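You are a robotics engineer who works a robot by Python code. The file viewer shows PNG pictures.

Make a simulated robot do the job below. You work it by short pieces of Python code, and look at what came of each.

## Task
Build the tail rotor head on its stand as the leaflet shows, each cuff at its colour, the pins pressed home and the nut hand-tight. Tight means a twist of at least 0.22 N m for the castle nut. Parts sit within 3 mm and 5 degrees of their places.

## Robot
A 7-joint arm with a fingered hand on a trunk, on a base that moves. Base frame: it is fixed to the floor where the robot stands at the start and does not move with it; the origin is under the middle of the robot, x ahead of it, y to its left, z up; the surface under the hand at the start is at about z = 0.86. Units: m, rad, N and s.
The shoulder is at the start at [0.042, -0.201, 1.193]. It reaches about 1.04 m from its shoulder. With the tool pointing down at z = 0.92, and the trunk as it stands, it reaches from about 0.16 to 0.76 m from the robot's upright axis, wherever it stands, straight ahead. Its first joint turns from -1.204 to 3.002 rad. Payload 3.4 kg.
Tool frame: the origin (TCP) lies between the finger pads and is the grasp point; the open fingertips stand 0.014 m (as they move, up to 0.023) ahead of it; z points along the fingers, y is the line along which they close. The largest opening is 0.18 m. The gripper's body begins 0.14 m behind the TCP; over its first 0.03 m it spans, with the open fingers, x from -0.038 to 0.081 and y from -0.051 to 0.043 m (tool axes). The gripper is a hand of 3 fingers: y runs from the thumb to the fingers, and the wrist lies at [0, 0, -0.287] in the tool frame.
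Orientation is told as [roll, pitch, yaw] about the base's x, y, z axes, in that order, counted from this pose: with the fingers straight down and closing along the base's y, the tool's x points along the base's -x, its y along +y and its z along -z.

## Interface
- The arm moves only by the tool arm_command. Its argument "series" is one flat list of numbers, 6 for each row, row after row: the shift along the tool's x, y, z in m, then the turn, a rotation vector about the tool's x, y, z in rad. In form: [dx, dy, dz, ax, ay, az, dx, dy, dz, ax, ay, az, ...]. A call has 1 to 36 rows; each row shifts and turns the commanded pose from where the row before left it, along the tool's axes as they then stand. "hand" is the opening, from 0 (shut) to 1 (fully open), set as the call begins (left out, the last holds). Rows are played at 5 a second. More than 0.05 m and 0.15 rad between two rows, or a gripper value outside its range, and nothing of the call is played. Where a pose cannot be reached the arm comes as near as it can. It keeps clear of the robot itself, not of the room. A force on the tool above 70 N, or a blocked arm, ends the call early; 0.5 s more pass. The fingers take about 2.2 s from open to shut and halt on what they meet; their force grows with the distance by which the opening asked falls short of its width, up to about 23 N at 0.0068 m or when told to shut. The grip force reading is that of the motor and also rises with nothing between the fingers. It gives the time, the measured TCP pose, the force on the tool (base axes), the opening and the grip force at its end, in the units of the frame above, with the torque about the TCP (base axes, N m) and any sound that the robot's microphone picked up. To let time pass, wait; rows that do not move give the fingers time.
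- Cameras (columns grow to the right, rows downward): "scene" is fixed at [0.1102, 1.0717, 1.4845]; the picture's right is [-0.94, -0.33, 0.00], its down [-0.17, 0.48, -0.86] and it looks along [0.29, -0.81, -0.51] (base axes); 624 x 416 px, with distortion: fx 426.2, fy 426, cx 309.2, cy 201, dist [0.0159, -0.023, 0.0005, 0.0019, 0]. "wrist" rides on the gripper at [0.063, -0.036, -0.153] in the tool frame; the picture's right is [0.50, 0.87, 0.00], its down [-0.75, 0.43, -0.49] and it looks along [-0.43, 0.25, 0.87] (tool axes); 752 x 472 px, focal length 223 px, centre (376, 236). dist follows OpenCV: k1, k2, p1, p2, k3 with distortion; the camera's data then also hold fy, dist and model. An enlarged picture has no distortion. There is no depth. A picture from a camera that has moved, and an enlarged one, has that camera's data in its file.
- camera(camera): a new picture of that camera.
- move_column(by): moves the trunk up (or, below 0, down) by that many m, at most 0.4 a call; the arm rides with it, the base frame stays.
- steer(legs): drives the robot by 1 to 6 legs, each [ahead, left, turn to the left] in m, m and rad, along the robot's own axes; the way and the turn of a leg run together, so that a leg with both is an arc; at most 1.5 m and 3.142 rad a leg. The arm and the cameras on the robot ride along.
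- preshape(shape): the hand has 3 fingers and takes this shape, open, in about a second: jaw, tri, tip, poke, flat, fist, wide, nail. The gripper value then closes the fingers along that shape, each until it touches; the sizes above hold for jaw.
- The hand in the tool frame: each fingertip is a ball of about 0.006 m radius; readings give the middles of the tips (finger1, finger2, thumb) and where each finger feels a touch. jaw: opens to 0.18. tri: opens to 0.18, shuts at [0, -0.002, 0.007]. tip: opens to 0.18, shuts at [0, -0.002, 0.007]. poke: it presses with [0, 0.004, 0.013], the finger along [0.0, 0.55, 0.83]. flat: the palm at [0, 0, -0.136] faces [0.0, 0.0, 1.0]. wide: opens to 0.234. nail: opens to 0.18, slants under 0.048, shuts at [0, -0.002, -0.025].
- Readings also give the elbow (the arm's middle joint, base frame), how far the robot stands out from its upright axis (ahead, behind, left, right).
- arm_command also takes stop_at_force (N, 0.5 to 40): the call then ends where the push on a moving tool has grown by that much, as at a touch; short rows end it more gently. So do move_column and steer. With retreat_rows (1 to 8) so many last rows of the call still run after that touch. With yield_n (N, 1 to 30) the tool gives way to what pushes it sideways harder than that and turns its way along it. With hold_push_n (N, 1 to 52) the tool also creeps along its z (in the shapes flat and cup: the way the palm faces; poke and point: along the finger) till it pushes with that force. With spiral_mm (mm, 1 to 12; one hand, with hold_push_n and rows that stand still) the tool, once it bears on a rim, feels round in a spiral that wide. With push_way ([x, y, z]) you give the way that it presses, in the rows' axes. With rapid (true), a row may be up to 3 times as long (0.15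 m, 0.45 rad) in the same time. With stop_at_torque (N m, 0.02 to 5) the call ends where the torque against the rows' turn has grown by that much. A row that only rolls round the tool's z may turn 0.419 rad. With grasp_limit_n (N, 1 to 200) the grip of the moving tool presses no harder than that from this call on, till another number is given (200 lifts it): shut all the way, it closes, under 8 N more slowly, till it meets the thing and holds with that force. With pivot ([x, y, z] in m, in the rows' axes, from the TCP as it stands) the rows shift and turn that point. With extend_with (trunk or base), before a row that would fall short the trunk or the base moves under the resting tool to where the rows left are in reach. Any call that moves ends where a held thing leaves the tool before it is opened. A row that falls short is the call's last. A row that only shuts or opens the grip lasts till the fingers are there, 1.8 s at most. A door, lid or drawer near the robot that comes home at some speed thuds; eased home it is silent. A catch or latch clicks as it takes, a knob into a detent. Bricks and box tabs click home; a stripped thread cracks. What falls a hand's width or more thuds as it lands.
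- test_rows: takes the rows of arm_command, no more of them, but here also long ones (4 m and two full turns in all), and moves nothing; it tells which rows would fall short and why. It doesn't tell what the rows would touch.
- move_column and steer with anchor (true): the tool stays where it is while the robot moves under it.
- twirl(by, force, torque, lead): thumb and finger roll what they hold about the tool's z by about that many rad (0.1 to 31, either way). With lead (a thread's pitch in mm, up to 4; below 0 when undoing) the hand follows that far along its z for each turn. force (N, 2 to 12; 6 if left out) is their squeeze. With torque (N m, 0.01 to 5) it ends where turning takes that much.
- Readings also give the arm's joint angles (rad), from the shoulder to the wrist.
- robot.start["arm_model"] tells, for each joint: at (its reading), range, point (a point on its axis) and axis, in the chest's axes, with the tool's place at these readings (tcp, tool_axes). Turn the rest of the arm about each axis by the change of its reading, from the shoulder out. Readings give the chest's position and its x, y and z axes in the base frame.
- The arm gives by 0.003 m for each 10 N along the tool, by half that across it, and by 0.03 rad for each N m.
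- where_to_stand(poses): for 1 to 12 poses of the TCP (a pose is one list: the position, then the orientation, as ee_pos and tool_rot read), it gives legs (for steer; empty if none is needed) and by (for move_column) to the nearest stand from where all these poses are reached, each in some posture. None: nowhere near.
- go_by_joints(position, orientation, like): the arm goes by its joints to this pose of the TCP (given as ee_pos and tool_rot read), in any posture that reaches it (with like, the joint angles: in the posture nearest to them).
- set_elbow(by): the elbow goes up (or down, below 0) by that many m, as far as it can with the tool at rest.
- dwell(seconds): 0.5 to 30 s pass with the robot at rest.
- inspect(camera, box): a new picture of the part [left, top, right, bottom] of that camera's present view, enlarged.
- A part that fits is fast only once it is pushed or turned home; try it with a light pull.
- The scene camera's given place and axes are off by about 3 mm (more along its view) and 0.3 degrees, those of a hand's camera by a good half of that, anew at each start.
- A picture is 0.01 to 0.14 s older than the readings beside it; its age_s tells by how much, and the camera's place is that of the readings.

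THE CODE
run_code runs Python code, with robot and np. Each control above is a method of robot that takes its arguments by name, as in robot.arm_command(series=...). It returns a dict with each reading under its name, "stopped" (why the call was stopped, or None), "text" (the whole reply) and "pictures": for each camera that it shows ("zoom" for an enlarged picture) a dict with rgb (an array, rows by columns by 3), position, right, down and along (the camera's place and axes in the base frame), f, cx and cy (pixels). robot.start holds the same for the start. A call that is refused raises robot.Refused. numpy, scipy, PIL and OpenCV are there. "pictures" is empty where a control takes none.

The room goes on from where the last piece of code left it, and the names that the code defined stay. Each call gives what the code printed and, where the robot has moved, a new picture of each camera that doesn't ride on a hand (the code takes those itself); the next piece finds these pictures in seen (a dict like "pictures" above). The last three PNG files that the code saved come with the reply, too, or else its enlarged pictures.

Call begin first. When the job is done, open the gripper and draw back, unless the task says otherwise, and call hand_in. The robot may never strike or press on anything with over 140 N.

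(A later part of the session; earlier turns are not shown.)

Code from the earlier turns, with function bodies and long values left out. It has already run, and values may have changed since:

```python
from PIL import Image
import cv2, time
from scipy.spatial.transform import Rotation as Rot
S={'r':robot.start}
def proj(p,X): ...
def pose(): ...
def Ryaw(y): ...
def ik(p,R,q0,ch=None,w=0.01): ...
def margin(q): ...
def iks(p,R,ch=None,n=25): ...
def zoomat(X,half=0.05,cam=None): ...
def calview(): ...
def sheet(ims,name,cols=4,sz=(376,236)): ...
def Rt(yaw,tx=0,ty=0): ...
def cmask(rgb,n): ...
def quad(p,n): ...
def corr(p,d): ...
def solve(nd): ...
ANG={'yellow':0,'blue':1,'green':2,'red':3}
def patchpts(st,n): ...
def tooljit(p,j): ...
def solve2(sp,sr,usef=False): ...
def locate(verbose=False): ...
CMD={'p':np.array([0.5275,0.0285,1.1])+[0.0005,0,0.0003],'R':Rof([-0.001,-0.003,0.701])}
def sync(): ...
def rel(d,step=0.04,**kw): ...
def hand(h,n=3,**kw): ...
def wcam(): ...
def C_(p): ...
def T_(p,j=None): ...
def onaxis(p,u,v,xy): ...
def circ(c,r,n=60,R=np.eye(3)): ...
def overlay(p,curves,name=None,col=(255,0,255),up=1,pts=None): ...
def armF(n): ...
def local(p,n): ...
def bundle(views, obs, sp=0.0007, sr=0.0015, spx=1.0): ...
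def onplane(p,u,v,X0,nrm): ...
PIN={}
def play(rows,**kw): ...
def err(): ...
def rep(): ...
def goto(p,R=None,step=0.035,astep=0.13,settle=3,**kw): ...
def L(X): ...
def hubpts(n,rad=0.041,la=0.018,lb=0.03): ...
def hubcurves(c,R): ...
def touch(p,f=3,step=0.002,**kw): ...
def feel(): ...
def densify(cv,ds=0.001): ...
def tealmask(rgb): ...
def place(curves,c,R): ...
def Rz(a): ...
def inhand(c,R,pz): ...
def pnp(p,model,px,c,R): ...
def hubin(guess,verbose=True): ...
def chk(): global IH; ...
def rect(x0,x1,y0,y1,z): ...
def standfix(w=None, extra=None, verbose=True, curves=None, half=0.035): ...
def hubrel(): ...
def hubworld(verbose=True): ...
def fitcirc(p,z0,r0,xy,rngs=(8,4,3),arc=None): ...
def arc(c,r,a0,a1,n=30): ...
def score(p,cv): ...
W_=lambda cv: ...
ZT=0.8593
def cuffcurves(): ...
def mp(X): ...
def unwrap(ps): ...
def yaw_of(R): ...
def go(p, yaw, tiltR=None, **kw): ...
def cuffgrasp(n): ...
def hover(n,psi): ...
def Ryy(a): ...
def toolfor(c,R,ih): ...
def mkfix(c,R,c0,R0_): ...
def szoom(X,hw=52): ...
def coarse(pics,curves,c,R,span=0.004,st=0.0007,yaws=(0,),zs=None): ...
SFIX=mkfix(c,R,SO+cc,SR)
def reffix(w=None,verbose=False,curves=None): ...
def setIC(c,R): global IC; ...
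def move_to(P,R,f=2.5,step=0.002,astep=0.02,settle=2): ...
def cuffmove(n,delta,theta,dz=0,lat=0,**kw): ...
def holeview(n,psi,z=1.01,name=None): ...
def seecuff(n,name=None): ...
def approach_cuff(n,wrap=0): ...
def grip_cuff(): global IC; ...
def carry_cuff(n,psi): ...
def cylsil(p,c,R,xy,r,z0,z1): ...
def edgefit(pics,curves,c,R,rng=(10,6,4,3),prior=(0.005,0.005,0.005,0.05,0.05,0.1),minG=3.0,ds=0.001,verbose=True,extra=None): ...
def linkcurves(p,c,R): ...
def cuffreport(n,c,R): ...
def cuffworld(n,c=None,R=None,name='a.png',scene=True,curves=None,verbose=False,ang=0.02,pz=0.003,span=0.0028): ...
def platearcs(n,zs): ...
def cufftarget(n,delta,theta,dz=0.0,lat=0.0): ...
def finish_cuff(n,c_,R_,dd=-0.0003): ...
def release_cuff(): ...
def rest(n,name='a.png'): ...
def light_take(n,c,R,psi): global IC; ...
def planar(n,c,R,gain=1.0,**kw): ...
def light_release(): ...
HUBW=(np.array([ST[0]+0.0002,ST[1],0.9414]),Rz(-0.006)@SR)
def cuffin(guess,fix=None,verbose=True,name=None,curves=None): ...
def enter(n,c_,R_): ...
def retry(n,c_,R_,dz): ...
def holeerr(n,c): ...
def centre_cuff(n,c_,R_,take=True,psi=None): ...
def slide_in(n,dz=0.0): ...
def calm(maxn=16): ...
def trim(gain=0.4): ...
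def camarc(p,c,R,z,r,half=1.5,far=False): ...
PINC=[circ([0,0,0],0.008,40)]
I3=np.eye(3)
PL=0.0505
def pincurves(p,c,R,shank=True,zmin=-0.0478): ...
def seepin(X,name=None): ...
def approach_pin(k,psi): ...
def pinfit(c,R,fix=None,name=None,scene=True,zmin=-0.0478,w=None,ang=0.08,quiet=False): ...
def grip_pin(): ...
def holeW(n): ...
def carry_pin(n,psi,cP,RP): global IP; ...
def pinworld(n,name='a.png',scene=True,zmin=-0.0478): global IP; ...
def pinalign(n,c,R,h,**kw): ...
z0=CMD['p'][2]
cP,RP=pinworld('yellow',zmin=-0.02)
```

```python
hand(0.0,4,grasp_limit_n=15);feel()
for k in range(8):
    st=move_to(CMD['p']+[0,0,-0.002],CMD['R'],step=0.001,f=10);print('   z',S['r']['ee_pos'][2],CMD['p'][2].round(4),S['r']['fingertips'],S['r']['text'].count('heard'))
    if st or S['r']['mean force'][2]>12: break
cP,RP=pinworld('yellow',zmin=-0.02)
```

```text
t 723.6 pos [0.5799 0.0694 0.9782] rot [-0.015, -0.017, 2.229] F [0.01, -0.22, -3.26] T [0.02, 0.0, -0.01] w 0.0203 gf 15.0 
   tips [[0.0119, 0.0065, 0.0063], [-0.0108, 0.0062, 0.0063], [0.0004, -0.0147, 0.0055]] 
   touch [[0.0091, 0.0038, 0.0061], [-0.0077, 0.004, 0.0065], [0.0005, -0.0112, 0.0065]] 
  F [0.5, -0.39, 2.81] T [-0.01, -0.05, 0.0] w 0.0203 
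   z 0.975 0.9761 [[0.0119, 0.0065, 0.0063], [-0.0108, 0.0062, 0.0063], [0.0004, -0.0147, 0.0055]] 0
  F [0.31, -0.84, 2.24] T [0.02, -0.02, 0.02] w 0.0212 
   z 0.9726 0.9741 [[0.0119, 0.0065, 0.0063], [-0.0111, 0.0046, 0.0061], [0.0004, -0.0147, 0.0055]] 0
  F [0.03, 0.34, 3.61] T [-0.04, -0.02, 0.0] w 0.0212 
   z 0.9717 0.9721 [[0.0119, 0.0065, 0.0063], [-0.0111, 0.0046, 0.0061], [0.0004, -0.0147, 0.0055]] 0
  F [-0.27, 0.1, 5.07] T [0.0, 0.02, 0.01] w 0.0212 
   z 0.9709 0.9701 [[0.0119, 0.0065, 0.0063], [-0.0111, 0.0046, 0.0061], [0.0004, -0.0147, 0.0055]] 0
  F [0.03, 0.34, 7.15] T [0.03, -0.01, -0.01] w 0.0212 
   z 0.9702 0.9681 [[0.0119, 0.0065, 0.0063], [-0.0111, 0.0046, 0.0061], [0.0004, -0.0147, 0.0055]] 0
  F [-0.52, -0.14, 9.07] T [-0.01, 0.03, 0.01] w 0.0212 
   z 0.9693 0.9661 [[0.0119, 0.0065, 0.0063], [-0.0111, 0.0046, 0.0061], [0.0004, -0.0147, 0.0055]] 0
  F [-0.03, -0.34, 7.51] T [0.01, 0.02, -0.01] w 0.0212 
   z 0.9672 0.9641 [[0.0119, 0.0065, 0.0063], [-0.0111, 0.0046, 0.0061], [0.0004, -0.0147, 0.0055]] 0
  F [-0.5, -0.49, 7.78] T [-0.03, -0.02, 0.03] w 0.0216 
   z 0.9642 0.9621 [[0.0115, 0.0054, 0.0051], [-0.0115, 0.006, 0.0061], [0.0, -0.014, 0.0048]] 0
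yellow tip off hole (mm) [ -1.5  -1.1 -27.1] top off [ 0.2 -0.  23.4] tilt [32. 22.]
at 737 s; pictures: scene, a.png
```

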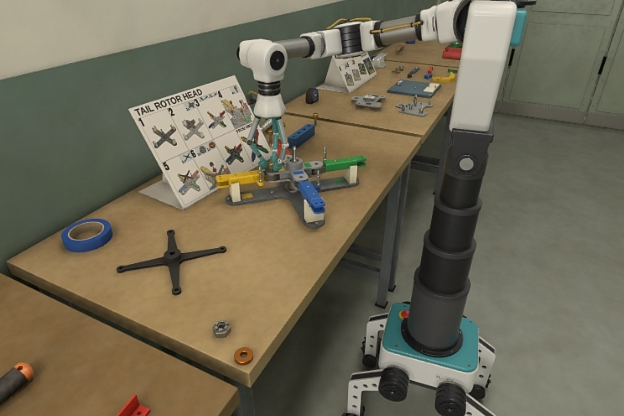

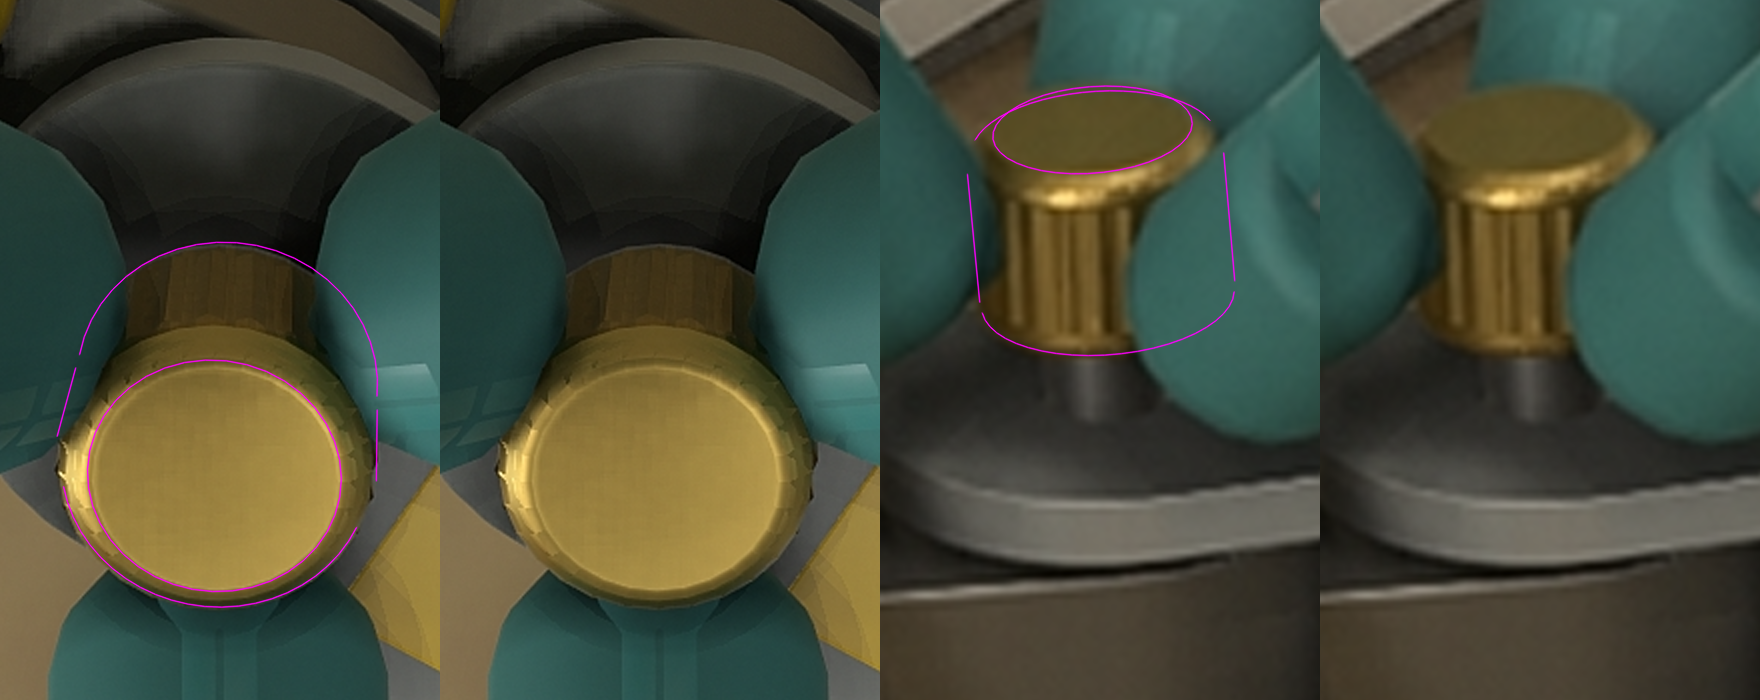

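```python
def heard():
    t=S['r']['text'];return [l for l in t.split('\n') if 'heard' in l]
def press_home(n,fmax=24):
    Hh=holeW(n)
    hand(0.2,5);rel([0,0,0.028],step=0.007)
    goto([Hh[0],Hh[1],0.992],CMD['yaw'],step=0.005,astep=0.03);hand(0.0,8,grasp_limit_n=12);calm();feel()
    st=move_to([Hh[0],Hh[1],0.965],CMD['R'],step=0.002,f=3)
    for k in range(14):
        play([[0,0,0.0015,0,0,0],[0]*6,[0]*6]);r=S['r']
        print('   z',r['ee_pos'][2],CMD['p'][2].round(4),'F',r['mean force'],'tips z',[t[2] for t in r['fingertips']],heard())
        if r['mean force'][2]>fmax: break
    feel()
    rel([0,0,0.04],step=0.006)
for k in range(3):
    st=move_to(CMD['p']+[0,0,-0.002],CMD['R'],step=0.001,f=10);print('   z',S['r']['ee_pos'][2],heard())
    if st or S['r']['mean force'][2]>14: break
press_home('yellow')
def pinseat(n,name='a.png'):
    hand(0.45,4);calm();w=wcam();fix,_=reffix(w)
    c,R=pinfit(holeW(n)+[0,0,0.0155],I3,fix,name,True,-0.0155,w,ang=0.003,quiet=True);print(n,'pin top above plate (mm)',((c-holeW(n))*1000).round(1))
pinseat('yellow')
```

```text
F [-0.04, -0.46, 7.43] T [-0.01, 0.0, -0.03] w 0.0218 
   z 0.9632 []
  F [0.07, -0.12, 7.35] T [0.01, -0.01, 0.01] w 0.0219 
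   z 0.9603 []
  F [-0.64, -0.26, 7.15] T [0.02, -0.01, 0.01] w 0.0219 
   z 0.958 []
t 753.5 pos [0.5827 0.0699 0.9913] rot [0.001, 0.001, 2.23] F [-0.25, -0.03, -0.03] T [-0.01, 0.01, -0.02] w 0.0 gf 12.4 
   tips [[0.0043, 0.0032, 0.0068], [-0.0026, 0.0039, 0.0075], [0.0003, -0.0036, 0.007]] 
   touch None 
STOPPED: stopped in row 12: the force on the tool changed by as much as was asked; the commanded pose now lies on the row's line, as far along as the tool got
  F [-0.26, 0.34, 0.61] T [0.02, 0.02, 0.01] w 0.0 STOP
   z 0.9734 0.9721 F [-1.18, -0.21, 3.81] tips z [0.0068, 0.0075, 0.007] []
   z 0.9731 0.9706 F [-0.73, 0.47, 5.25] tips z [0.0078, 0.0067, 0.007] []
   z 0.9741 0.9691 F [-1.5, -0.46, 7.11] tips z [0.0072, 0.0067, 0.007] []
   z 0.9728 0.9676 F [-1.62, -0.49, 8.0] tips z [0.0072, 0.0067, 0.007] ['heard: snap']
   z 0.9714 0.9661 F [-0.91, -0.93, 9.1] tips z [0.0072, 0.0067, 0.007] []
   z 0.9712 0.9646 F [-0.49, -1.59, 12.12] tips z [0.0072, 0.0067, 0.007] []
   z 0.9711 0.9631 F [-0.62, -1.31, 14.0] tips z [0.0072, 0.0067, 0.007] []
   z 0.9712 0.9616 F [-0.82, -0.11, 17.09] tips z [0.0072, 0.0067, 0.007] []
   z 0.9711 0.9601 F [-0.73, 0.07, 19.28] tips z [0.0064, 0.0067, 0.007] []
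   z 0.9709 0.9586 F [-1.3, -0.69, 23.13] tips z [0.0064, 0.0067, 0.007] []
   z 0.9708 0.9571 F [-1.38, -1.19, 25.2] tips z [0.0064, 0.0067, 0.007] []
t 764.7 pos [0.5828 0.0712 0.9708] rot [-0.007, -0.002, 2.231] F [-1.38, -1.19, 25.2] T [-0.06, 0.06, 0.01] w 0.0 gf 11.7 
   tips [[0.0055, 0.0027, 0.0064], [-0.002, 0.0041, 0.0067], [0.0003, -0.0036, 0.007]] 
   touch None 
yellow pin top above plate (mm) [-0.1 -0.2 15.6]
at 769 s; pictures: scene, a.png
```

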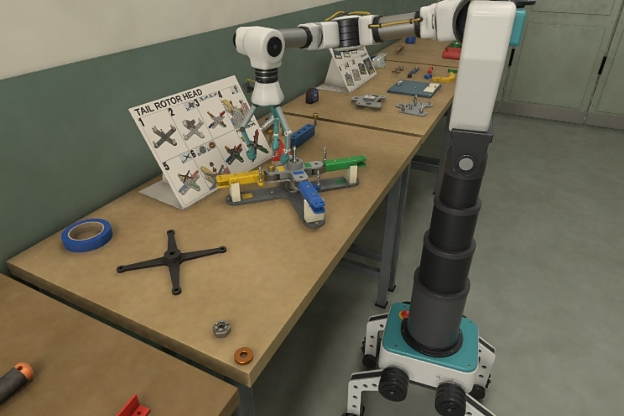

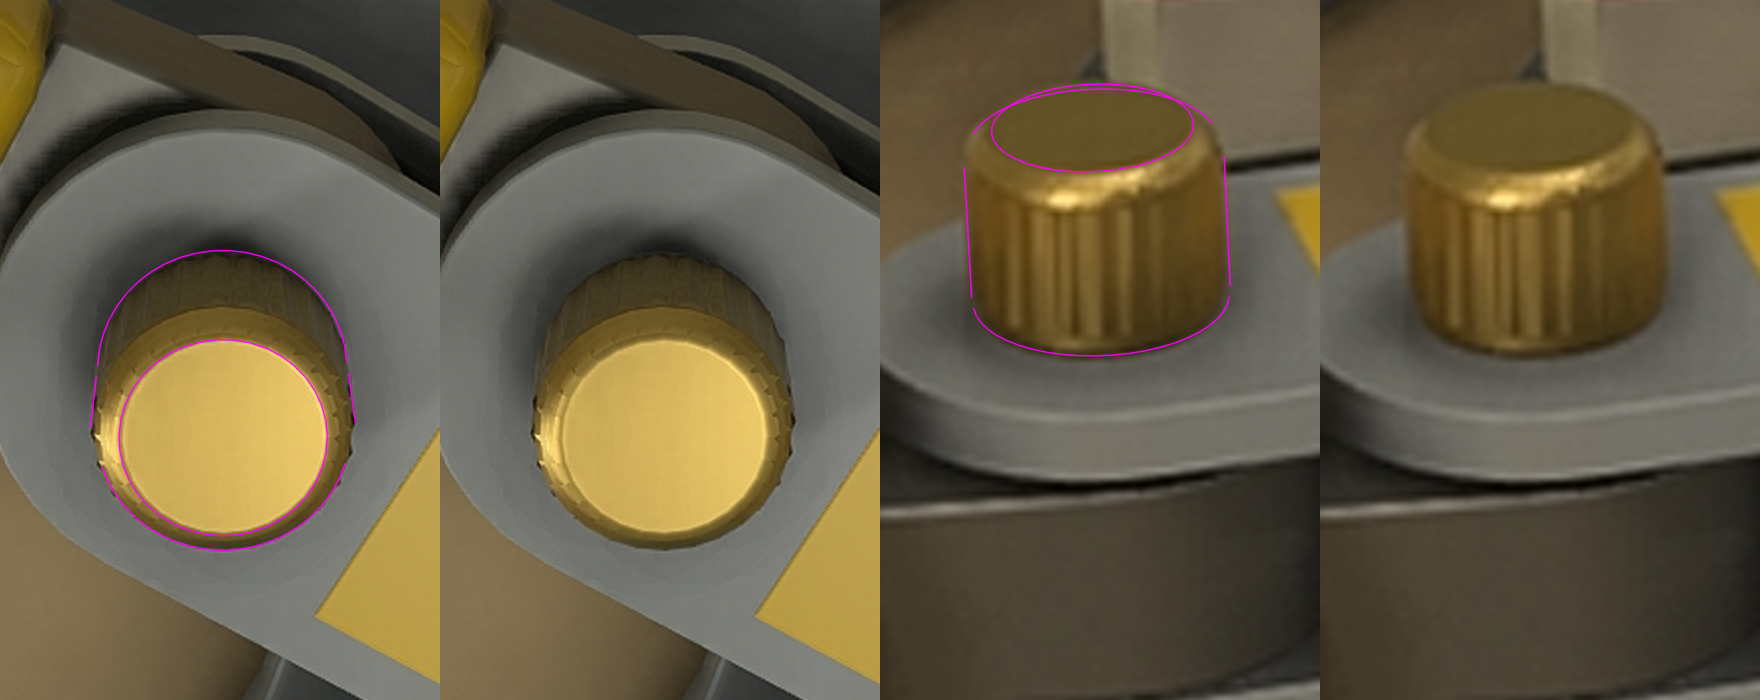

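```python
goto([CMD['p'][0],CMD['p'][1],1.06],step=0.02)
go([0.62,-0.28,1.06],2.094,step=0.025)
approach_pin('p2',2.094)
```

```text
pin [ 0.7488 -0.2912  0.9098]
pin [ 0.7479 -0.2911  0.9098]
pin [ 0.7494 -0.2913  0.9098]
pin [ 0.7482 -0.2919  0.9097]
  F [0.14, -0.11, 0.09] T [0.0, -0.04, -0.02] w 0.0472 
t 794.6 pos [ 0.7474 -0.2912  0.9102] rot [0.001, -0.003, 2.09] F [0.17, -0.14, 0.07] T [-0.01, 0.01, -0.01] w 0.0472 gf 0.1 
   tips [[0.0253, 0.0152, 0.0074], [-0.0246, 0.0138, 0.0071], [0.0003, -0.0292, 0.0069]] 
   touch None
at 795 s; pictures: scene, a.png, b.png
```

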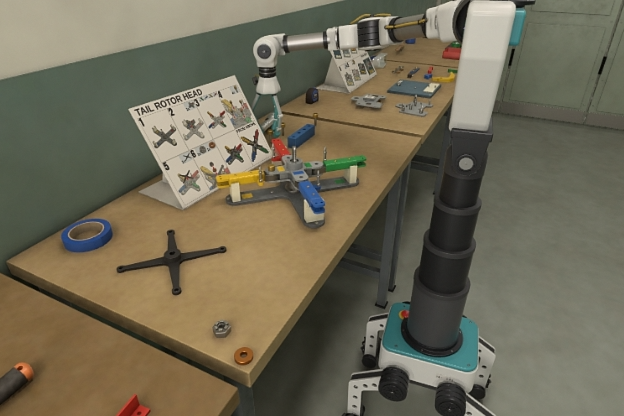

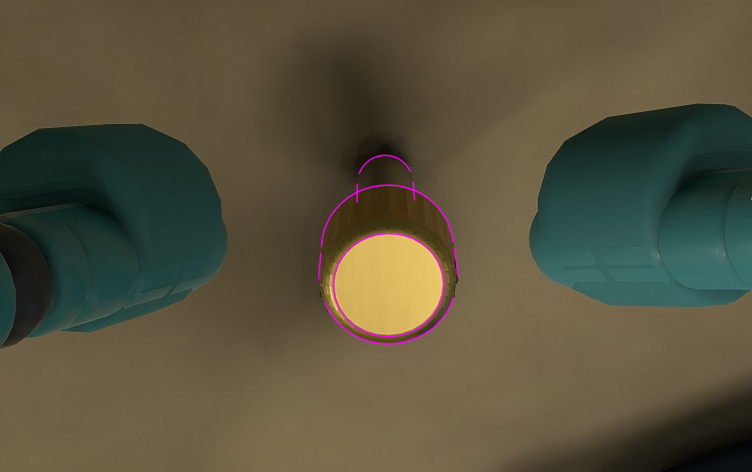

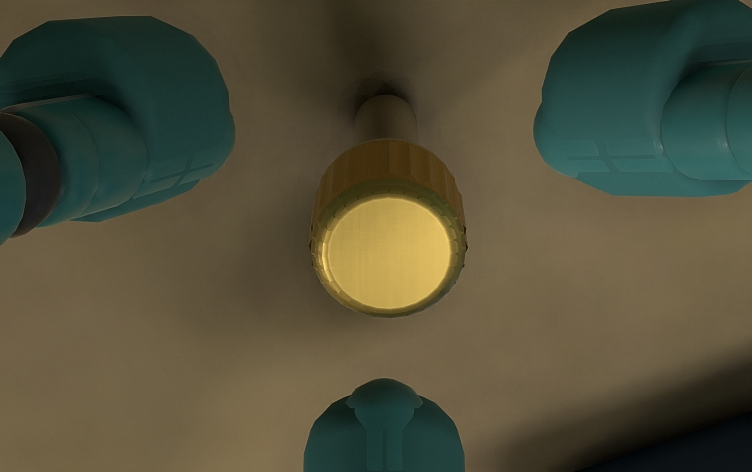

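```python
def tipoffset(X,name='b.png'):
    p=T_(zoomat(X,0.03));h=cv2.cvtColor(cv2.GaussianBlur(p['rgb'],(5,5),0),cv2.COLOR_RGB2HSV).astype(int)
    m=((h[...,0]>78)&(h[...,0]<100)&(h[...,1]>70)).astype(np.uint8);m=cv2.morphologyEx(m,cv2.MORPH_OPEN,np.ones((5,5),np.uint8))>0
    ys,xs=np.where(m[:280,:376]);Lp=(xs.max(),ys[xs>=xs.max()-2].mean())
    ys,xs=np.where(m[:280,376:]);Rp=(xs.min()+376,ys[xs<=xs.min()+2].mean())
    ys,xs=np.where(m[300:,280:480]);Bp=(xs[ys<=ys.min()+2].mean()+280,ys.min()+300)
    c=np.r_[X[:2],ZT+PL];c,R=coarse(p,PINC+pincurves(p,c,I3,False),c,I3,span=0.004,st=0.0005,zs=[0])
    c,R=edgefit(p,PINC,c,I3,rng=(6,4,3),prior=(0.003,0.003,0.0001,1e-4,1e-4,1e-4),extra=lambda p,c,R:pincurves(p,c,R,False),ds=0.0005,verbose=False)
    d=proj(p,c)[0]-np.mean([Lp,Rp,Bp],0)-[2,47]
    rt=np.r_[p['right'][:2],0];tc=-np.r_[p['along'][:2],0];tc/=np.linalg.norm(tc)
    off=(rt*d[0]/8.0-tc*d[1]/7.2)/1000
    print('pin minus fingers (mm)',(off*1000).round(1),'by reading',((X-pose()[0])*1000).round(1)[:2]);overlay(p,place(PINC,c,R),name);return off
def centre_fingers(X):
    for k in range(2):
        off=tipoffset(X)
        if np.linalg.norm(off)<0.0008 or np.linalg.norm(off)>0.004: break
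        move_to(CMD['p']+off,CMD['R'],step=0.001,f=2);calm()
centre_fingers(PIN['p2'])
grip_pin()
cP,RP=pinfit(PIN['p2']+[0,0,0.02],I3,name='a.png',scene=False)
if 0.018<S['r']['grip_width']<0.025:
    goto([0.70,-0.30,0.96],step=0.01)
    carry_pin('green',1.18,cP,RP)
    cP,RP=pinworld('green',scene=False,name=None);cP,RP=pinworld('green',name='c.png')
```

```text
pin minus fingers (mm) [ 1.2 -0.9  0. ] by reading [ 1.2 -0.2]
  F [-0.01, 0.05, -0.22] T [-0.04, -0.01, 0.0] w 0.0472 
pin minus fingers (mm) [ 0.3 -0.2 -0. ] by reading [-2.5  0.5]
t 799.0 pos [ 0.7511 -0.2918  0.911 ] rot [0.001, -0.003, 2.09] F [-0.01, 0.22, 0.06] T [-0.02, -0.01, 0.02] w 0.023 gf 0.0 
   tips [[0.0156, 0.0095, 0.0074], [-0.0159, 0.0092, 0.0086], [0.0004, -0.0186, 0.0078]] 
   touch None 
t 801.2 pos [ 0.7511 -0.2919  0.9108] rot [0.001, -0.003, 2.09] F [-0.05, -0.16, 0.13] T [0.0, -0.02, 0.0] w 0.0158 gf 7.2 
   tips [[0.0116, 0.007, 0.0066], [-0.0116, 0.0072, 0.0071], [-0.0008, -0.0128, 0.0071]] 
   touch [[0.009, 0.004, 0.0078], [-0.0091, 0.0047, 0.0073], [-0.0011, -0.0091, 0.0071]] 
t 803.8 pos [ 0.75   -0.2922  0.9313] rot [0.001, -0.003, 2.09] F [-0.38, 0.02, -0.21] T [-0.01, 0.01, 0.0] w 0.0158 gf 6.7 
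   tips [[0.0116, 0.007, 0.0066], [-0.0116, 0.0072, 0.0071], [-0.0008, -0.0128, 0.0071]] 
   touch [[0.0085, 0.0035, 0.0075], [-0.0094, 0.0043, 0.0083], [-0.0012, -0.0089, 0.007]] 
pin top [ 0.7472 -0.2913  0.9298] tilt [-15.   3.] tip [ 0.748  -0.2914  0.8793]
at 804 s; pictures: scene, b.png, a.png
```

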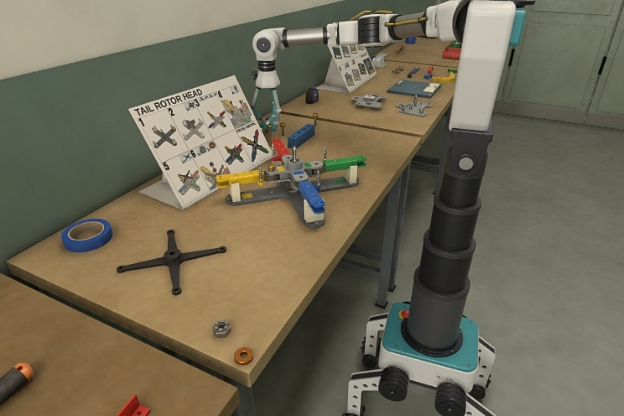

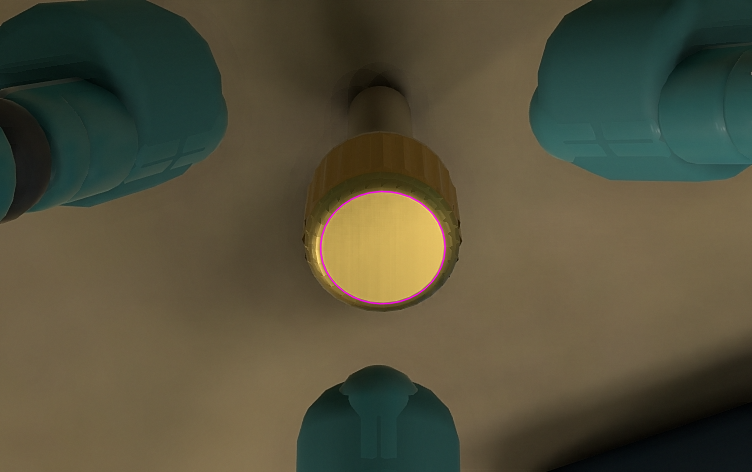

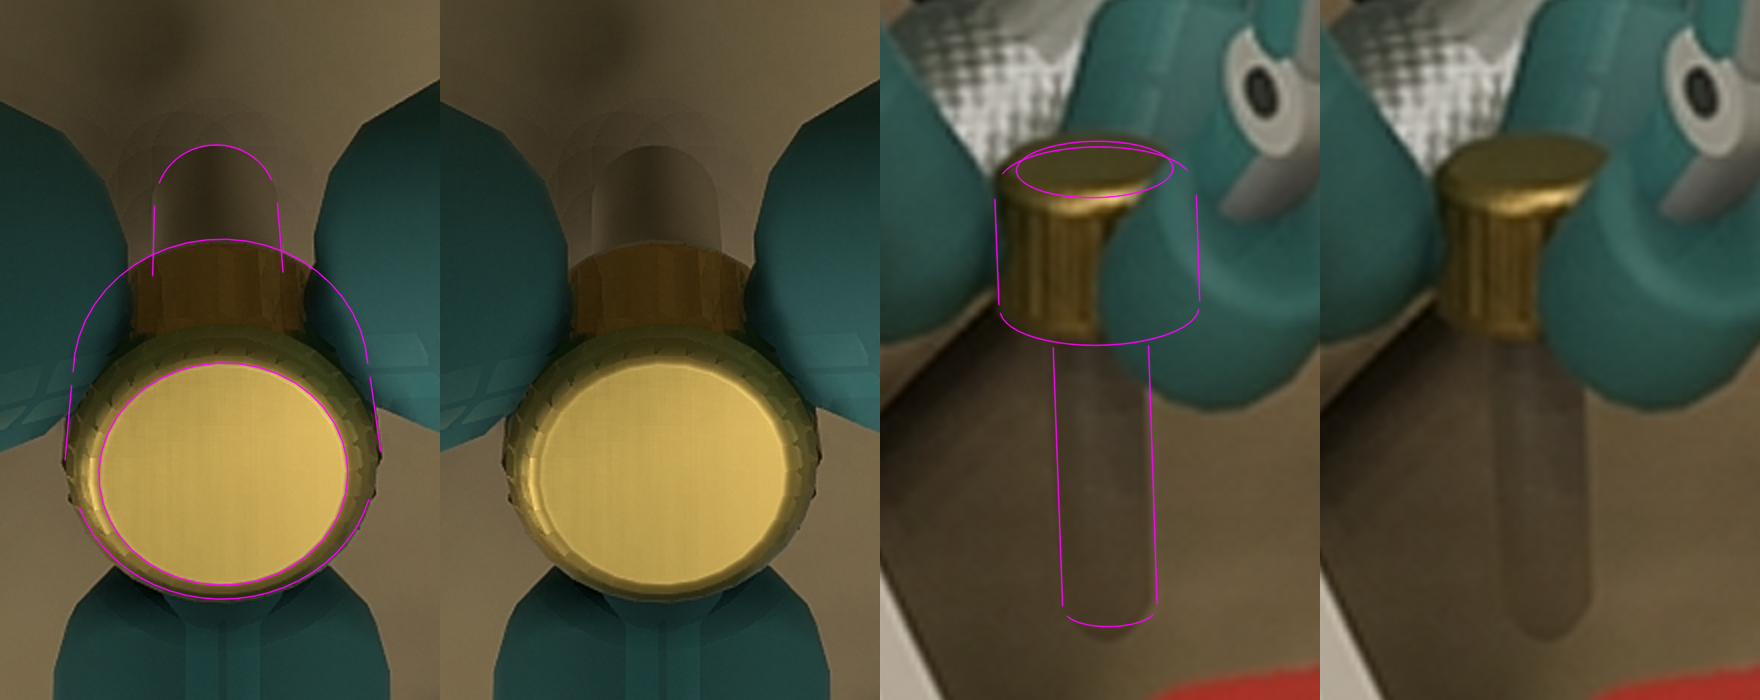

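```python
def insert_pin(n):
    cP,RP=pinworld(n,name=None)
    pinalign(n,cP,RP,0.0035,step=0.002)
    cP,RP=pinworld(n,scene=False,name=None);cP,RP=pinworld(n,name='c.png')
    pinalign(n,cP,RP,0.0012,step=0.001)
    z0=CMD['p'][2]
    st=move_to(CMD['p']+[0,0,-0.017],CMD['R'],step=0.0015,f=5);d=z0-CMD['p'][2];print('went',d);feel()
    if d<0.011: return False
    hand(0.0,3,grasp_limit_n=15)
    st=move_to(np.r_[CMD['p'][:2],z0-0.034],CMD['R'],step=0.0015,f=14);print('went',z0-CMD['p'][2],heard());feel()
    return z0-CMD['p'][2]>0.02
goto([0.70,-0.30,0.96],step=0.01)
carry_pin('green',1.18,cP,RP)
ok=insert_pin('green')
if ok: press_home('green',17);pinseat('green')
```

```text
t 818.5 pos [ 0.473  -0.0124  0.9996] rot [-0.002, 0.002, 1.186] F [-0.06, 0.24, -0.91] T [-0.01, -0.02, -0.01] w 0.016 gf 6.9 
   tips [[0.0116, 0.0066, 0.007], [-0.0118, 0.0073, 0.0079], [-0.0008, -0.0128, 0.0071]] 
   touch [[0.0084, 0.0036, 0.007], [-0.0095, 0.0053, 0.0073], [-0.001, -0.0098, 0.0069]] 
green tip off hole (mm) [-0.7  2.1  8.9] top off [-0.4  2.7 59.4] tilt [ 5. 12.]
  F [0.12, 0.02, -0.78] T [0.0, 0.01, 0.03] w 0.0158 
green tip off hole (mm) [ 0.7 -1.9  4.7] top off [ 0.9 -2.6 55.2] tilt [  3. -14.]
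green tip off hole (mm) [ 0.7 -2.   4.6] top off [ 0.8 -2.6 55.1] tilt [  1. -12.]
  F [0.01, 0.03, -0.37] T [-0.01, 0.02, 0.02] w 0.0158 
  F [0.07, -0.05, 1.93] T [-0.03, 0.02, 0.0] w 0.0164 
went 0.01699999999999946
t 825.7 pos [ 0.4722 -0.0128  0.9734] rot [-0.007, -0.004, 1.183] F [0.07, -0.05, 1.93] T [-0.03, 0.02, 0.0] w 0.0164 gf 6.5 
   tips [[0.0116, 0.0066, 0.0067], [-0.0113, 0.0074, 0.0072], [-0.0008, -0.0128, 0.0071]] 
   touch [[0.0073, 0.0049, 0.0074], [-0.0093, 0.0053, 0.007], [-0.0009, -0.01, 0.0074]] 
  F [-0.5, -2.44, 7.96] T [-0.06, 0.0, 0.04] w 0.0176 
went 0.03400000000000025 []
t 829.8 pos [ 0.473  -0.0131  0.9597] rot [-0.007, -0.004, 1.183] F [-0.5, -2.44, 7.96] T [-0.06, 0.0, 0.04] w 0.0176 gf 15.1 
   tips [[0.0123, 0.0055, 0.0072], [-0.0116, 0.0068, 0.0062], [0.0002, -0.0135, 0.0054]] 
   touch [[0.0089, 0.0047, 0.0071], [-0.0087, 0.0046, 0.0054], [-0.0013, -0.009, 0.0058]] 
t 839.4 pos [ 0.4743 -0.013   0.9917] rot [0.003, 0.0, 1.174] F [0.22, 0.13, 0.0] T [0.01, 0.0, 0.0] w 0.0 gf 12.1 
   tips [[0.0041, 0.002, 0.0082], [-0.0044, 0.0017, 0.0078], [0.0008, -0.0046, 0.0063]] 
   touch None 
STOPPED: stopped in row 10: the force on the tool changed by as much as was asked; the commanded pose now lies on the row's line, as far along as the tool got
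  F [-0.11, -0.23, -0.01] T [-0.01, -0.01, 0.01] w 0.0 STOP
   z 0.9766 0.9752 F [0.45, -0.37, 1.94] tips z [0.0082, 0.007, 0.0063] []
   z 0.9764 0.9737 F [0.15, -0.37, 6.12] tips z [0.007, 0.007, 0.0063] []
   z 0.9751 0.9722 F [0.52, -0.39, 7.53] tips z [0.007, 0.007, 0.0063] []
   z 0.975 0.9707 F [0.51, -0.82, 7.06] tips z [0.007, 0.007, 0.0063] []
   z 0.9723 0.9692 F [0.35, -0.86, 7.29] tips z [0.007, 0.007, 0.0063] ['heard: snap']
   z 0.9716 0.9677 F [0.4, -0.6, 9.01] tips z [0.007, 0.007, 0.0063] []
   z 0.9715 0.9662 F [-0.19, -0.81, 10.94] tips z [0.007, 0.007, 0.0063] []
   z 0.972 0.9647 F [-0.63, -1.7, 14.52] tips z [0.007, 0.007, 0.0068] []
   z 0.9719 0.9632 F [-1.48, -2.21, 17.88] tips z [0.007, 0.007, 0.0068] []
t 848.8 pos [ 0.4734 -0.0123  0.9719] rot [0.0, -0.001, 1.176] F [-1.48, -2.21, 17.88] T [-0.07, 0.04, -0.01] w 0.0 gf 11.9 
   tips [[0.0035, 0.0016, 0.007], [-0.0054, 0.0022, 0.007], [-0.0008, -0.0051, 0.0068]] 
   touch None 
green pin top above plate (mm) [-0.3  0.7 15.7]
at 853 s; pictures: scene, c.png, a.png
```

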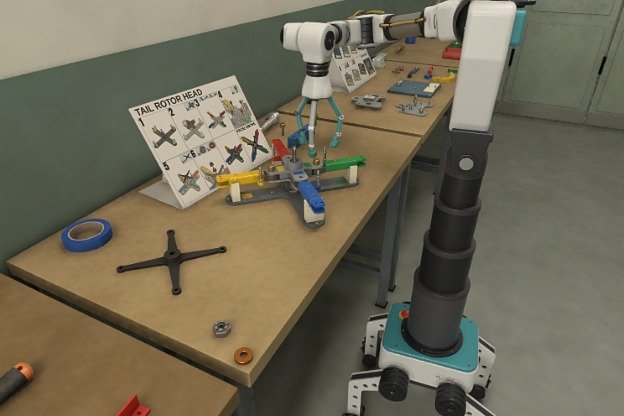

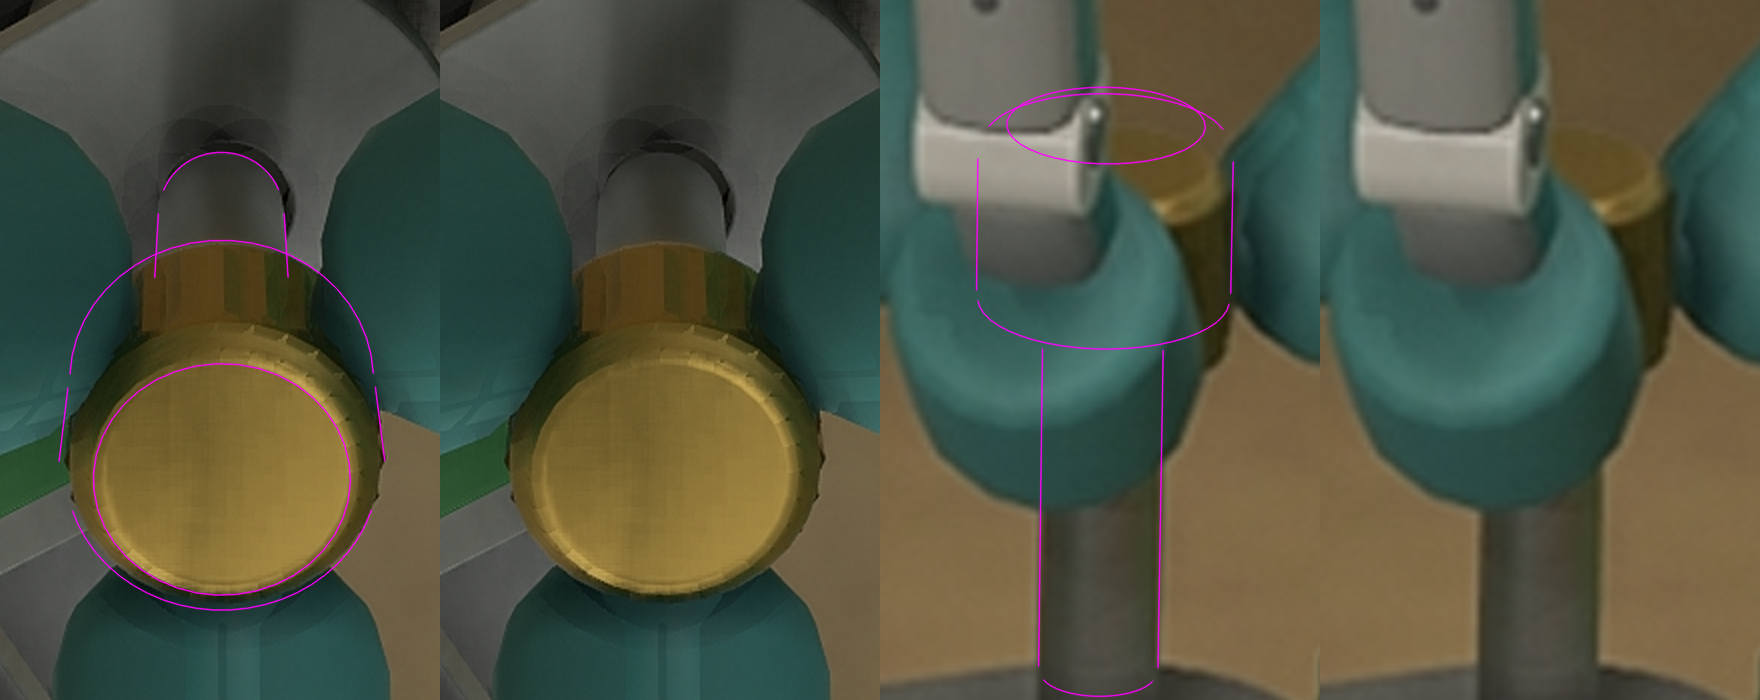

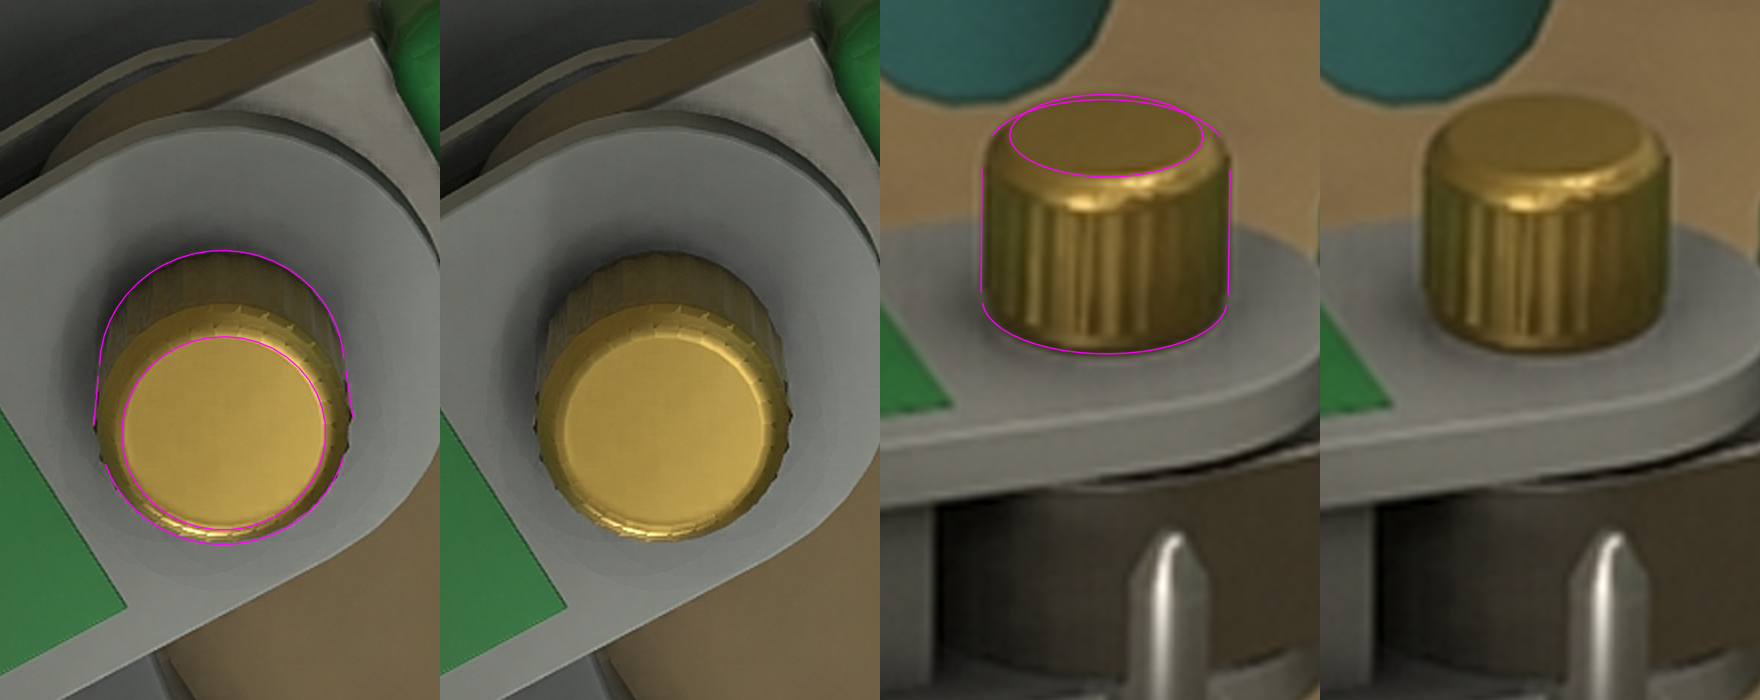

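```python
def pinfit(c,R,fix=None,name=None,scene=True,zmin=-0.0478,w=None,ang=0.08,quiet=False,pz=0.0002):
    w=w or wcam();p=T_(zoomat(c+R@[0,0,-0.02],0.02,w))
    if fix: p=fix(p)
    ex=lambda p,c,R:pincurves(p,c,R,True,zmin)
    c,R=coarse(p,PINC+pincurves(p,c,R,False),c,R,span=0.004,st=0.0004,zs=[0])
    c,R=edgefit(p,PINC,c,R,rng=(10,7,4,3),prior=(0.003,0.003,pz,ang,ang,1e-4),extra=ex,ds=0.0005,verbose=False,minG=2)
    s=SFIX(szoom(c+R@[0,0,-0.02]))
    if scene: c,R=edgefit([p,s,s],PINC,c,R,rng=(4,3,2),prior=(0.003,0.003,pz,ang,ang,1e-4),extra=ex,ds=0.0005,verbose=False,minG=2)
    if not quiet: print('pin top',c,'tilt',(R[:2,2]*1000).round(0),'tip',c-R[:,2]*PL)
    if name:
        ims=[]
        for q,up in ((p,2),(s,6)):
            u=(proj(q,c-[0,0,0.02])[0]*up).astype(int);sl=np.s_[max(0,u[1]-350):max(0,u[1]-350)+700,max(0,u[0]-220):max(0,u[0]-220)+440]
            ims+=[overlay(q,place(PINC+ex(q,c,R),c,R),up=up)[sl],overlay(q,[],up=up)[sl]]
        Image.fromarray(np.hstack(ims)).save(name)
    return c,R
def pinworld(n,name='a.png',scene=True,zmin=-0.0478):
    global IP
    w=wcam();fix,_=reffix(w)
    c,R=pinfit(CMD['p']+CMD['R']@np.r_[IP[0][:2],0.001],CMD['R']@IP[1],fix,name,scene,zmin,w,quiet=True)
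    IP=inhand(c,R,(CMD['p'],CMD['R']));tip=c-R[:,2]*PL
    print(n,'tip off hole (mm)',((tip-holeW(n))*1000).round(1),'top off',((c-holeW(n))*1000).round(1),'tilt',(R[:2,2]*1000).round(0))
    return c,R
goto([CMD['p'][0],CMD['p'][1],1.06],step=0.02)
go([0.62,-0.33,1.06],2.094,step=0.025)
approach_pin('p3',2.094);centre_fingers(PIN['p3'])
grip_pin()
cP,RP=pinfit(PIN['p3']+[0,0,0.02],I3,name='a.png',scene=False)
```

```text
pin [ 0.7342 -0.3731  0.9097]
pin [ 0.7326 -0.374   0.9098]
pin [ 0.7335 -0.3726  0.9097]
pin [ 0.7342 -0.3728  0.9098]
  F [-0.2, -0.17, -0.15] T [-0.01, -0.02, -0.04] w 0.0466 
t 877.4 pos [ 0.7345 -0.3729  0.9102] rot [0.001, 0.001, 2.092] F [0.06, 0.41, -0.35] T [-0.01, 0.01, -0.02] w 0.0466 gf 0.0 
   tips [[0.0257, 0.0146, 0.0067], [-0.0265, 0.0143, 0.0068], [0.0006, -0.0297, 0.0073]] 
   touch None 
pin minus fingers (mm) [ 0.1 -1.1  0. ] by reading [-0.9 -0.2]
  F [-0.17, 0.26, 0.01] T [0.03, -0.01, 0.03] w 0.0466 
pin minus fingers (mm) [ 0.1 -1.   0. ] by reading [-0.9 -0.2]
  F [0.39, -0.01, 0.03] T [0.01, 0.01, -0.02] w 0.0466 
t 882.8 pos [ 0.7349 -0.3745  0.9105] rot [0.001, 0.001, 2.092] F [0.03, 0.04, -0.17] T [-0.04, -0.05, -0.01] w 0.0227 gf 0.1 
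   tips [[0.0158, 0.0089, 0.0066], [-0.0158, 0.0096, 0.0065], [-0.0008, -0.0173, 0.0078]] 
   touch None 
t 885.0 pos [ 0.735  -0.375   0.9099] rot [0.001, -0.001, 2.092] F [0.01, -0.06, 0.1] T [0.01, -0.02, -0.01] w 0.017 gf 7.0 
   tips [[0.012, 0.0065, 0.0071], [-0.0131, 0.0086, 0.0071], [0.0001, -0.0111, 0.0076]] 
   touch [[0.0089, 0.0049, 0.0076], [-0.0094, 0.0056, 0.0073], [0.0003, -0.008, 0.0073]] 
t 887.5 pos [ 0.7354 -0.375   0.9304] rot [0.001, -0.001, 2.092] F [0.26, 0.12, -0.63] T [0.01, 0.01, -0.02] w 0.0162 gf 6.9 
   tips [[0.012, 0.0065, 0.0071], [-0.0132, 0.0065, 0.0073], [0.0001, -0.0128, 0.0073]] 
   touch [[0.0085, 0.0056, 0.0073], [-0.0093, 0.0064, 0.0071], [-0.0002, -0.0091, 0.0071]] 
pin top [ 0.7335 -0.3752  0.9296] tilt [-10.  -7.] tip [ 0.734  -0.3748  0.8791]
at 888 s; pictures: scene, b.png, a.png
```

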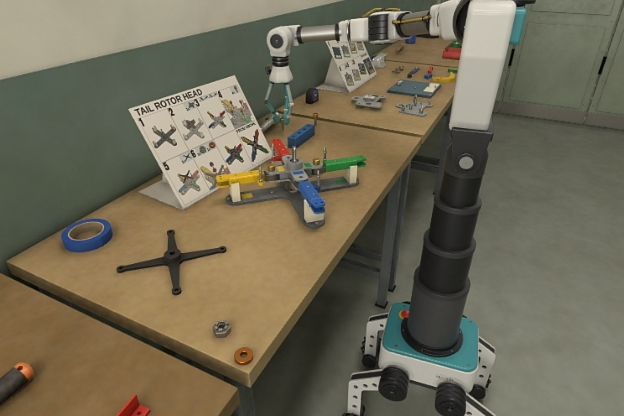

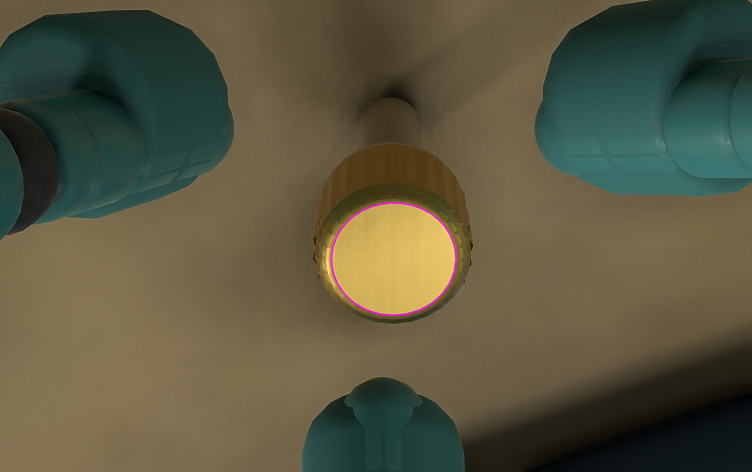

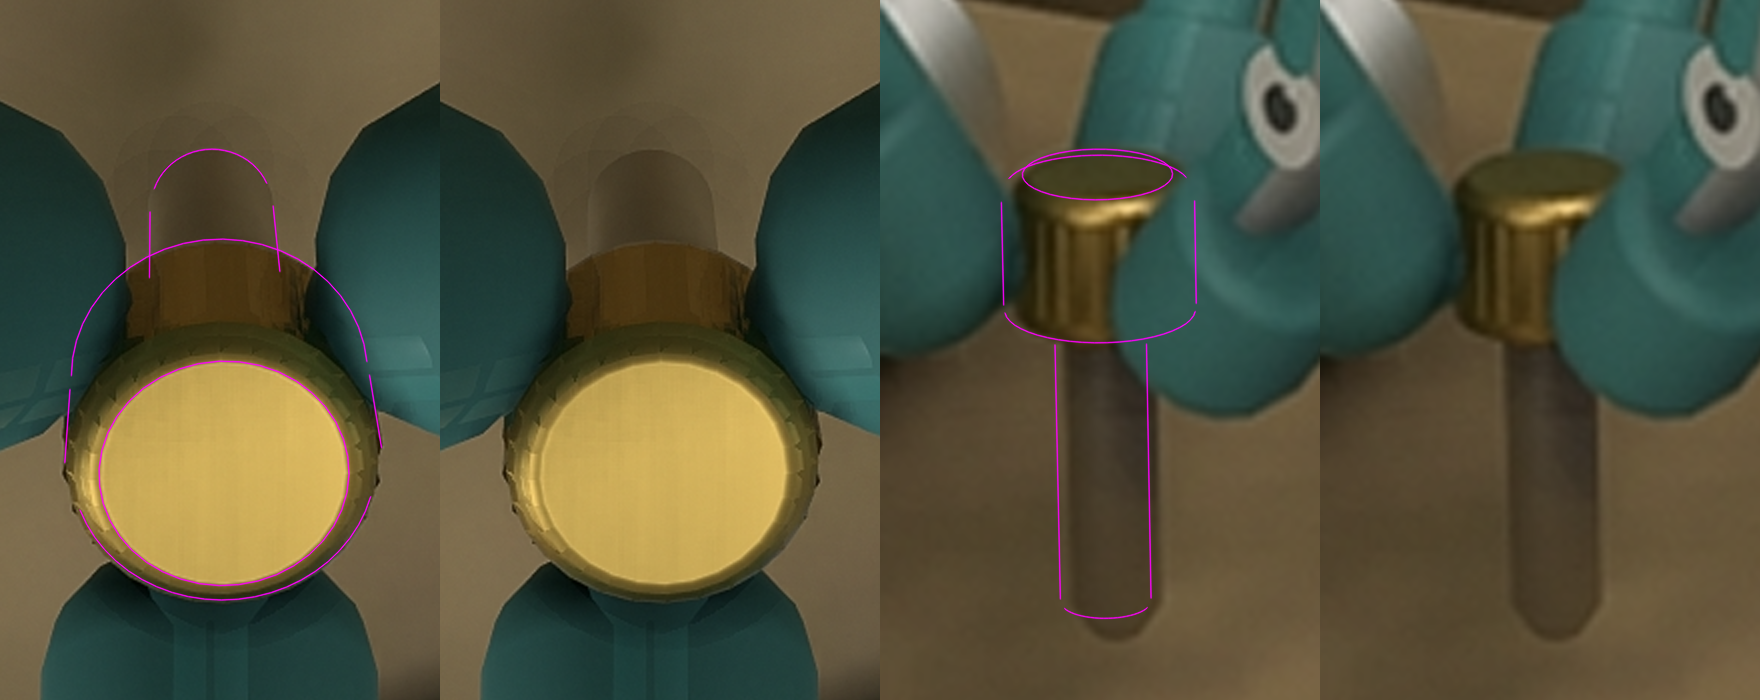

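```python
goto([0.70,-0.36,0.97],step=0.01)
carry_pin('blue',1.705,cP,RP)
ok=insert_pin('blue')
if ok: press_home('blue',16);pinseat('blue')
```

```text
t 904.4 pos [0.4857 0.0818 0.9994] rot [-0.003, -0.001, 1.705] F [-0.21, 0.05, -0.86] T [-0.01, -0.01, 0.03] w 0.0155 gf 7.6 
   tips [[0.012, 0.0065, 0.0071], [-0.0128, 0.0078, 0.0068], [0.0001, -0.0128, 0.0073]] 
   touch [[0.0078, 0.0061, 0.0066], [-0.0087, 0.0056, 0.007], [0.0, -0.0088, 0.0071]] 
blue tip off hole (mm) [-0.4  0.3  7.8] top off [-0.8  0.4 58.3] tilt [-7.  0.]
  F [-0.06, -0.1, -0.78] T [0.0, -0.01, 0.01] w 0.0155 
blue tip off hole (mm) [-0.   0.1  2.5] top off [-0.3  0.4 53. ] tilt [-6.  4.]
blue tip off hole (mm) [ 0.4 -0.1  3.7] top off [-0.   0.1 54.2] tilt [-9.  3.]
  F [-0.08, -0.26, -0.44] T [0.03, 0.01, 0.02] w 0.0155 
  F [0.26, -0.36, 2.45] T [0.01, -0.03, 0.03] w 0.0155 
went 0.01699999999999946
t 910.8 pos [0.4853 0.0832 0.9773] rot [-0.003, -0.001, 1.705] F [0.26, -0.36, 2.45] T [0.01, -0.03, 0.03] w 0.0155 gf 6.3 
   tips [[0.0119, 0.0069, 0.0071], [-0.0119, 0.0077, 0.0067], [0.0001, -0.0128, 0.0073]] 
   touch [[0.0095, 0.0062, 0.0072], [-0.0088, 0.0056, 0.0069], [0.0003, -0.0092, 0.0073]] 
  F [0.88, -0.99, 8.22] T [-0.04, 0.01, 0.01] w 0.0164 
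went 0.03400000000000025 []
t 914.8 pos [0.4869 0.0829 0.9639] rot [-0.003, -0.001, 1.703] F [0.88, -0.99, 8.22] T [-0.04, 0.01, 0.01] w 0.0164 gf 14.8 
   tips [[0.012, 0.0071, 0.0065], [-0.0119, 0.0077, 0.0067], [0.0007, -0.0116, 0.0062]] 
   touch [[0.0093, 0.0064, 0.0068], [-0.0093, 0.006, 0.0067], [-0.0004, -0.0078, 0.0065]] 
t 924.6 pos [0.4857 0.0827 0.993 ] rot [-0.003, -0.001, 1.705] F [0.13, 0.01, -0.02] T [0.02, 0.0, 0.01] w 0.0 gf 12.1 
   tips [[0.0041, 0.0022, 0.0072], [-0.0039, 0.002, 0.0064], [0.0005, -0.0039, 0.0059]] 
   touch None 
STOPPED: stopped in row 9: the force on the tool changed by as much as was asked; the commanded pose now lies on the row's line, as far along as the tool got
  F [0.11, 0.01, -0.11] T [0.0, 0.0, -0.01] w 0.0 STOP
   z 0.9808 0.9793 F [-0.07, -0.27, 2.3] tips z [0.0072, 0.007, 0.0067] []
   z 0.9805 0.9778 F [0.38, 0.15, 5.88] tips z [0.0072, 0.0066, 0.0067] []
   z 0.9783 0.9763 F [0.21, -0.17, 7.22] tips z [0.0072, 0.0078, 0.0067] []
   z 0.9774 0.9748 F [0.2, -0.12, 7.86] tips z [0.0072, 0.0078, 0.0067] []
   z 0.9761 0.9733 F [0.18, -0.08, 7.91] tips z [0.0072, 0.0078, 0.0067] []
   z 0.9748 0.9718 F [-0.19, 0.02, 7.73] tips z [0.0072, 0.0078, 0.0067] []
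   z 0.9738 0.9703 F [-0.28, -0.65, 7.45] tips z [0.0072, 0.0078, 0.0067] []
   z 0.9736 0.9688 F [-0.07, -0.48, 7.85] tips z [0.0072, 0.0078, 0.0067] ['heard: snap']
   z 0.971 0.9673 F [0.01, -0.68, 8.78] tips z [0.0072, 0.0078, 0.0067] []
   z 0.9706 0.9658 F [-0.97, -1.03, 11.0] tips z [0.0072, 0.0078, 0.0067] []
   z 0.9704 0.9643 F [-1.11, -1.21, 13.76] tips z [0.0072, 0.0078, 0.0067] []
   z 0.9702 0.9628 F [-2.0, -1.78, 16.98] tips z [0.0072, 0.0078, 0.0067] []
t 935.8 pos [0.4869 0.0834 0.9702] rot [-0.004, -0.002, 1.705] F [-2.0, -1.78, 16.98] T [-0.05, 0.05, -0.03] w 0.0 gf 12.2 
   tips [[0.0041, 0.0022, 0.0072], [-0.003, 0.002, 0.0078], [-0.0003, -0.0044, 0.0067]] 
   touch None 
blue pin top above plate (mm) [ 0.5 -0.  15.8]
at 940 s; pictures: scene, c.png, a.png
```

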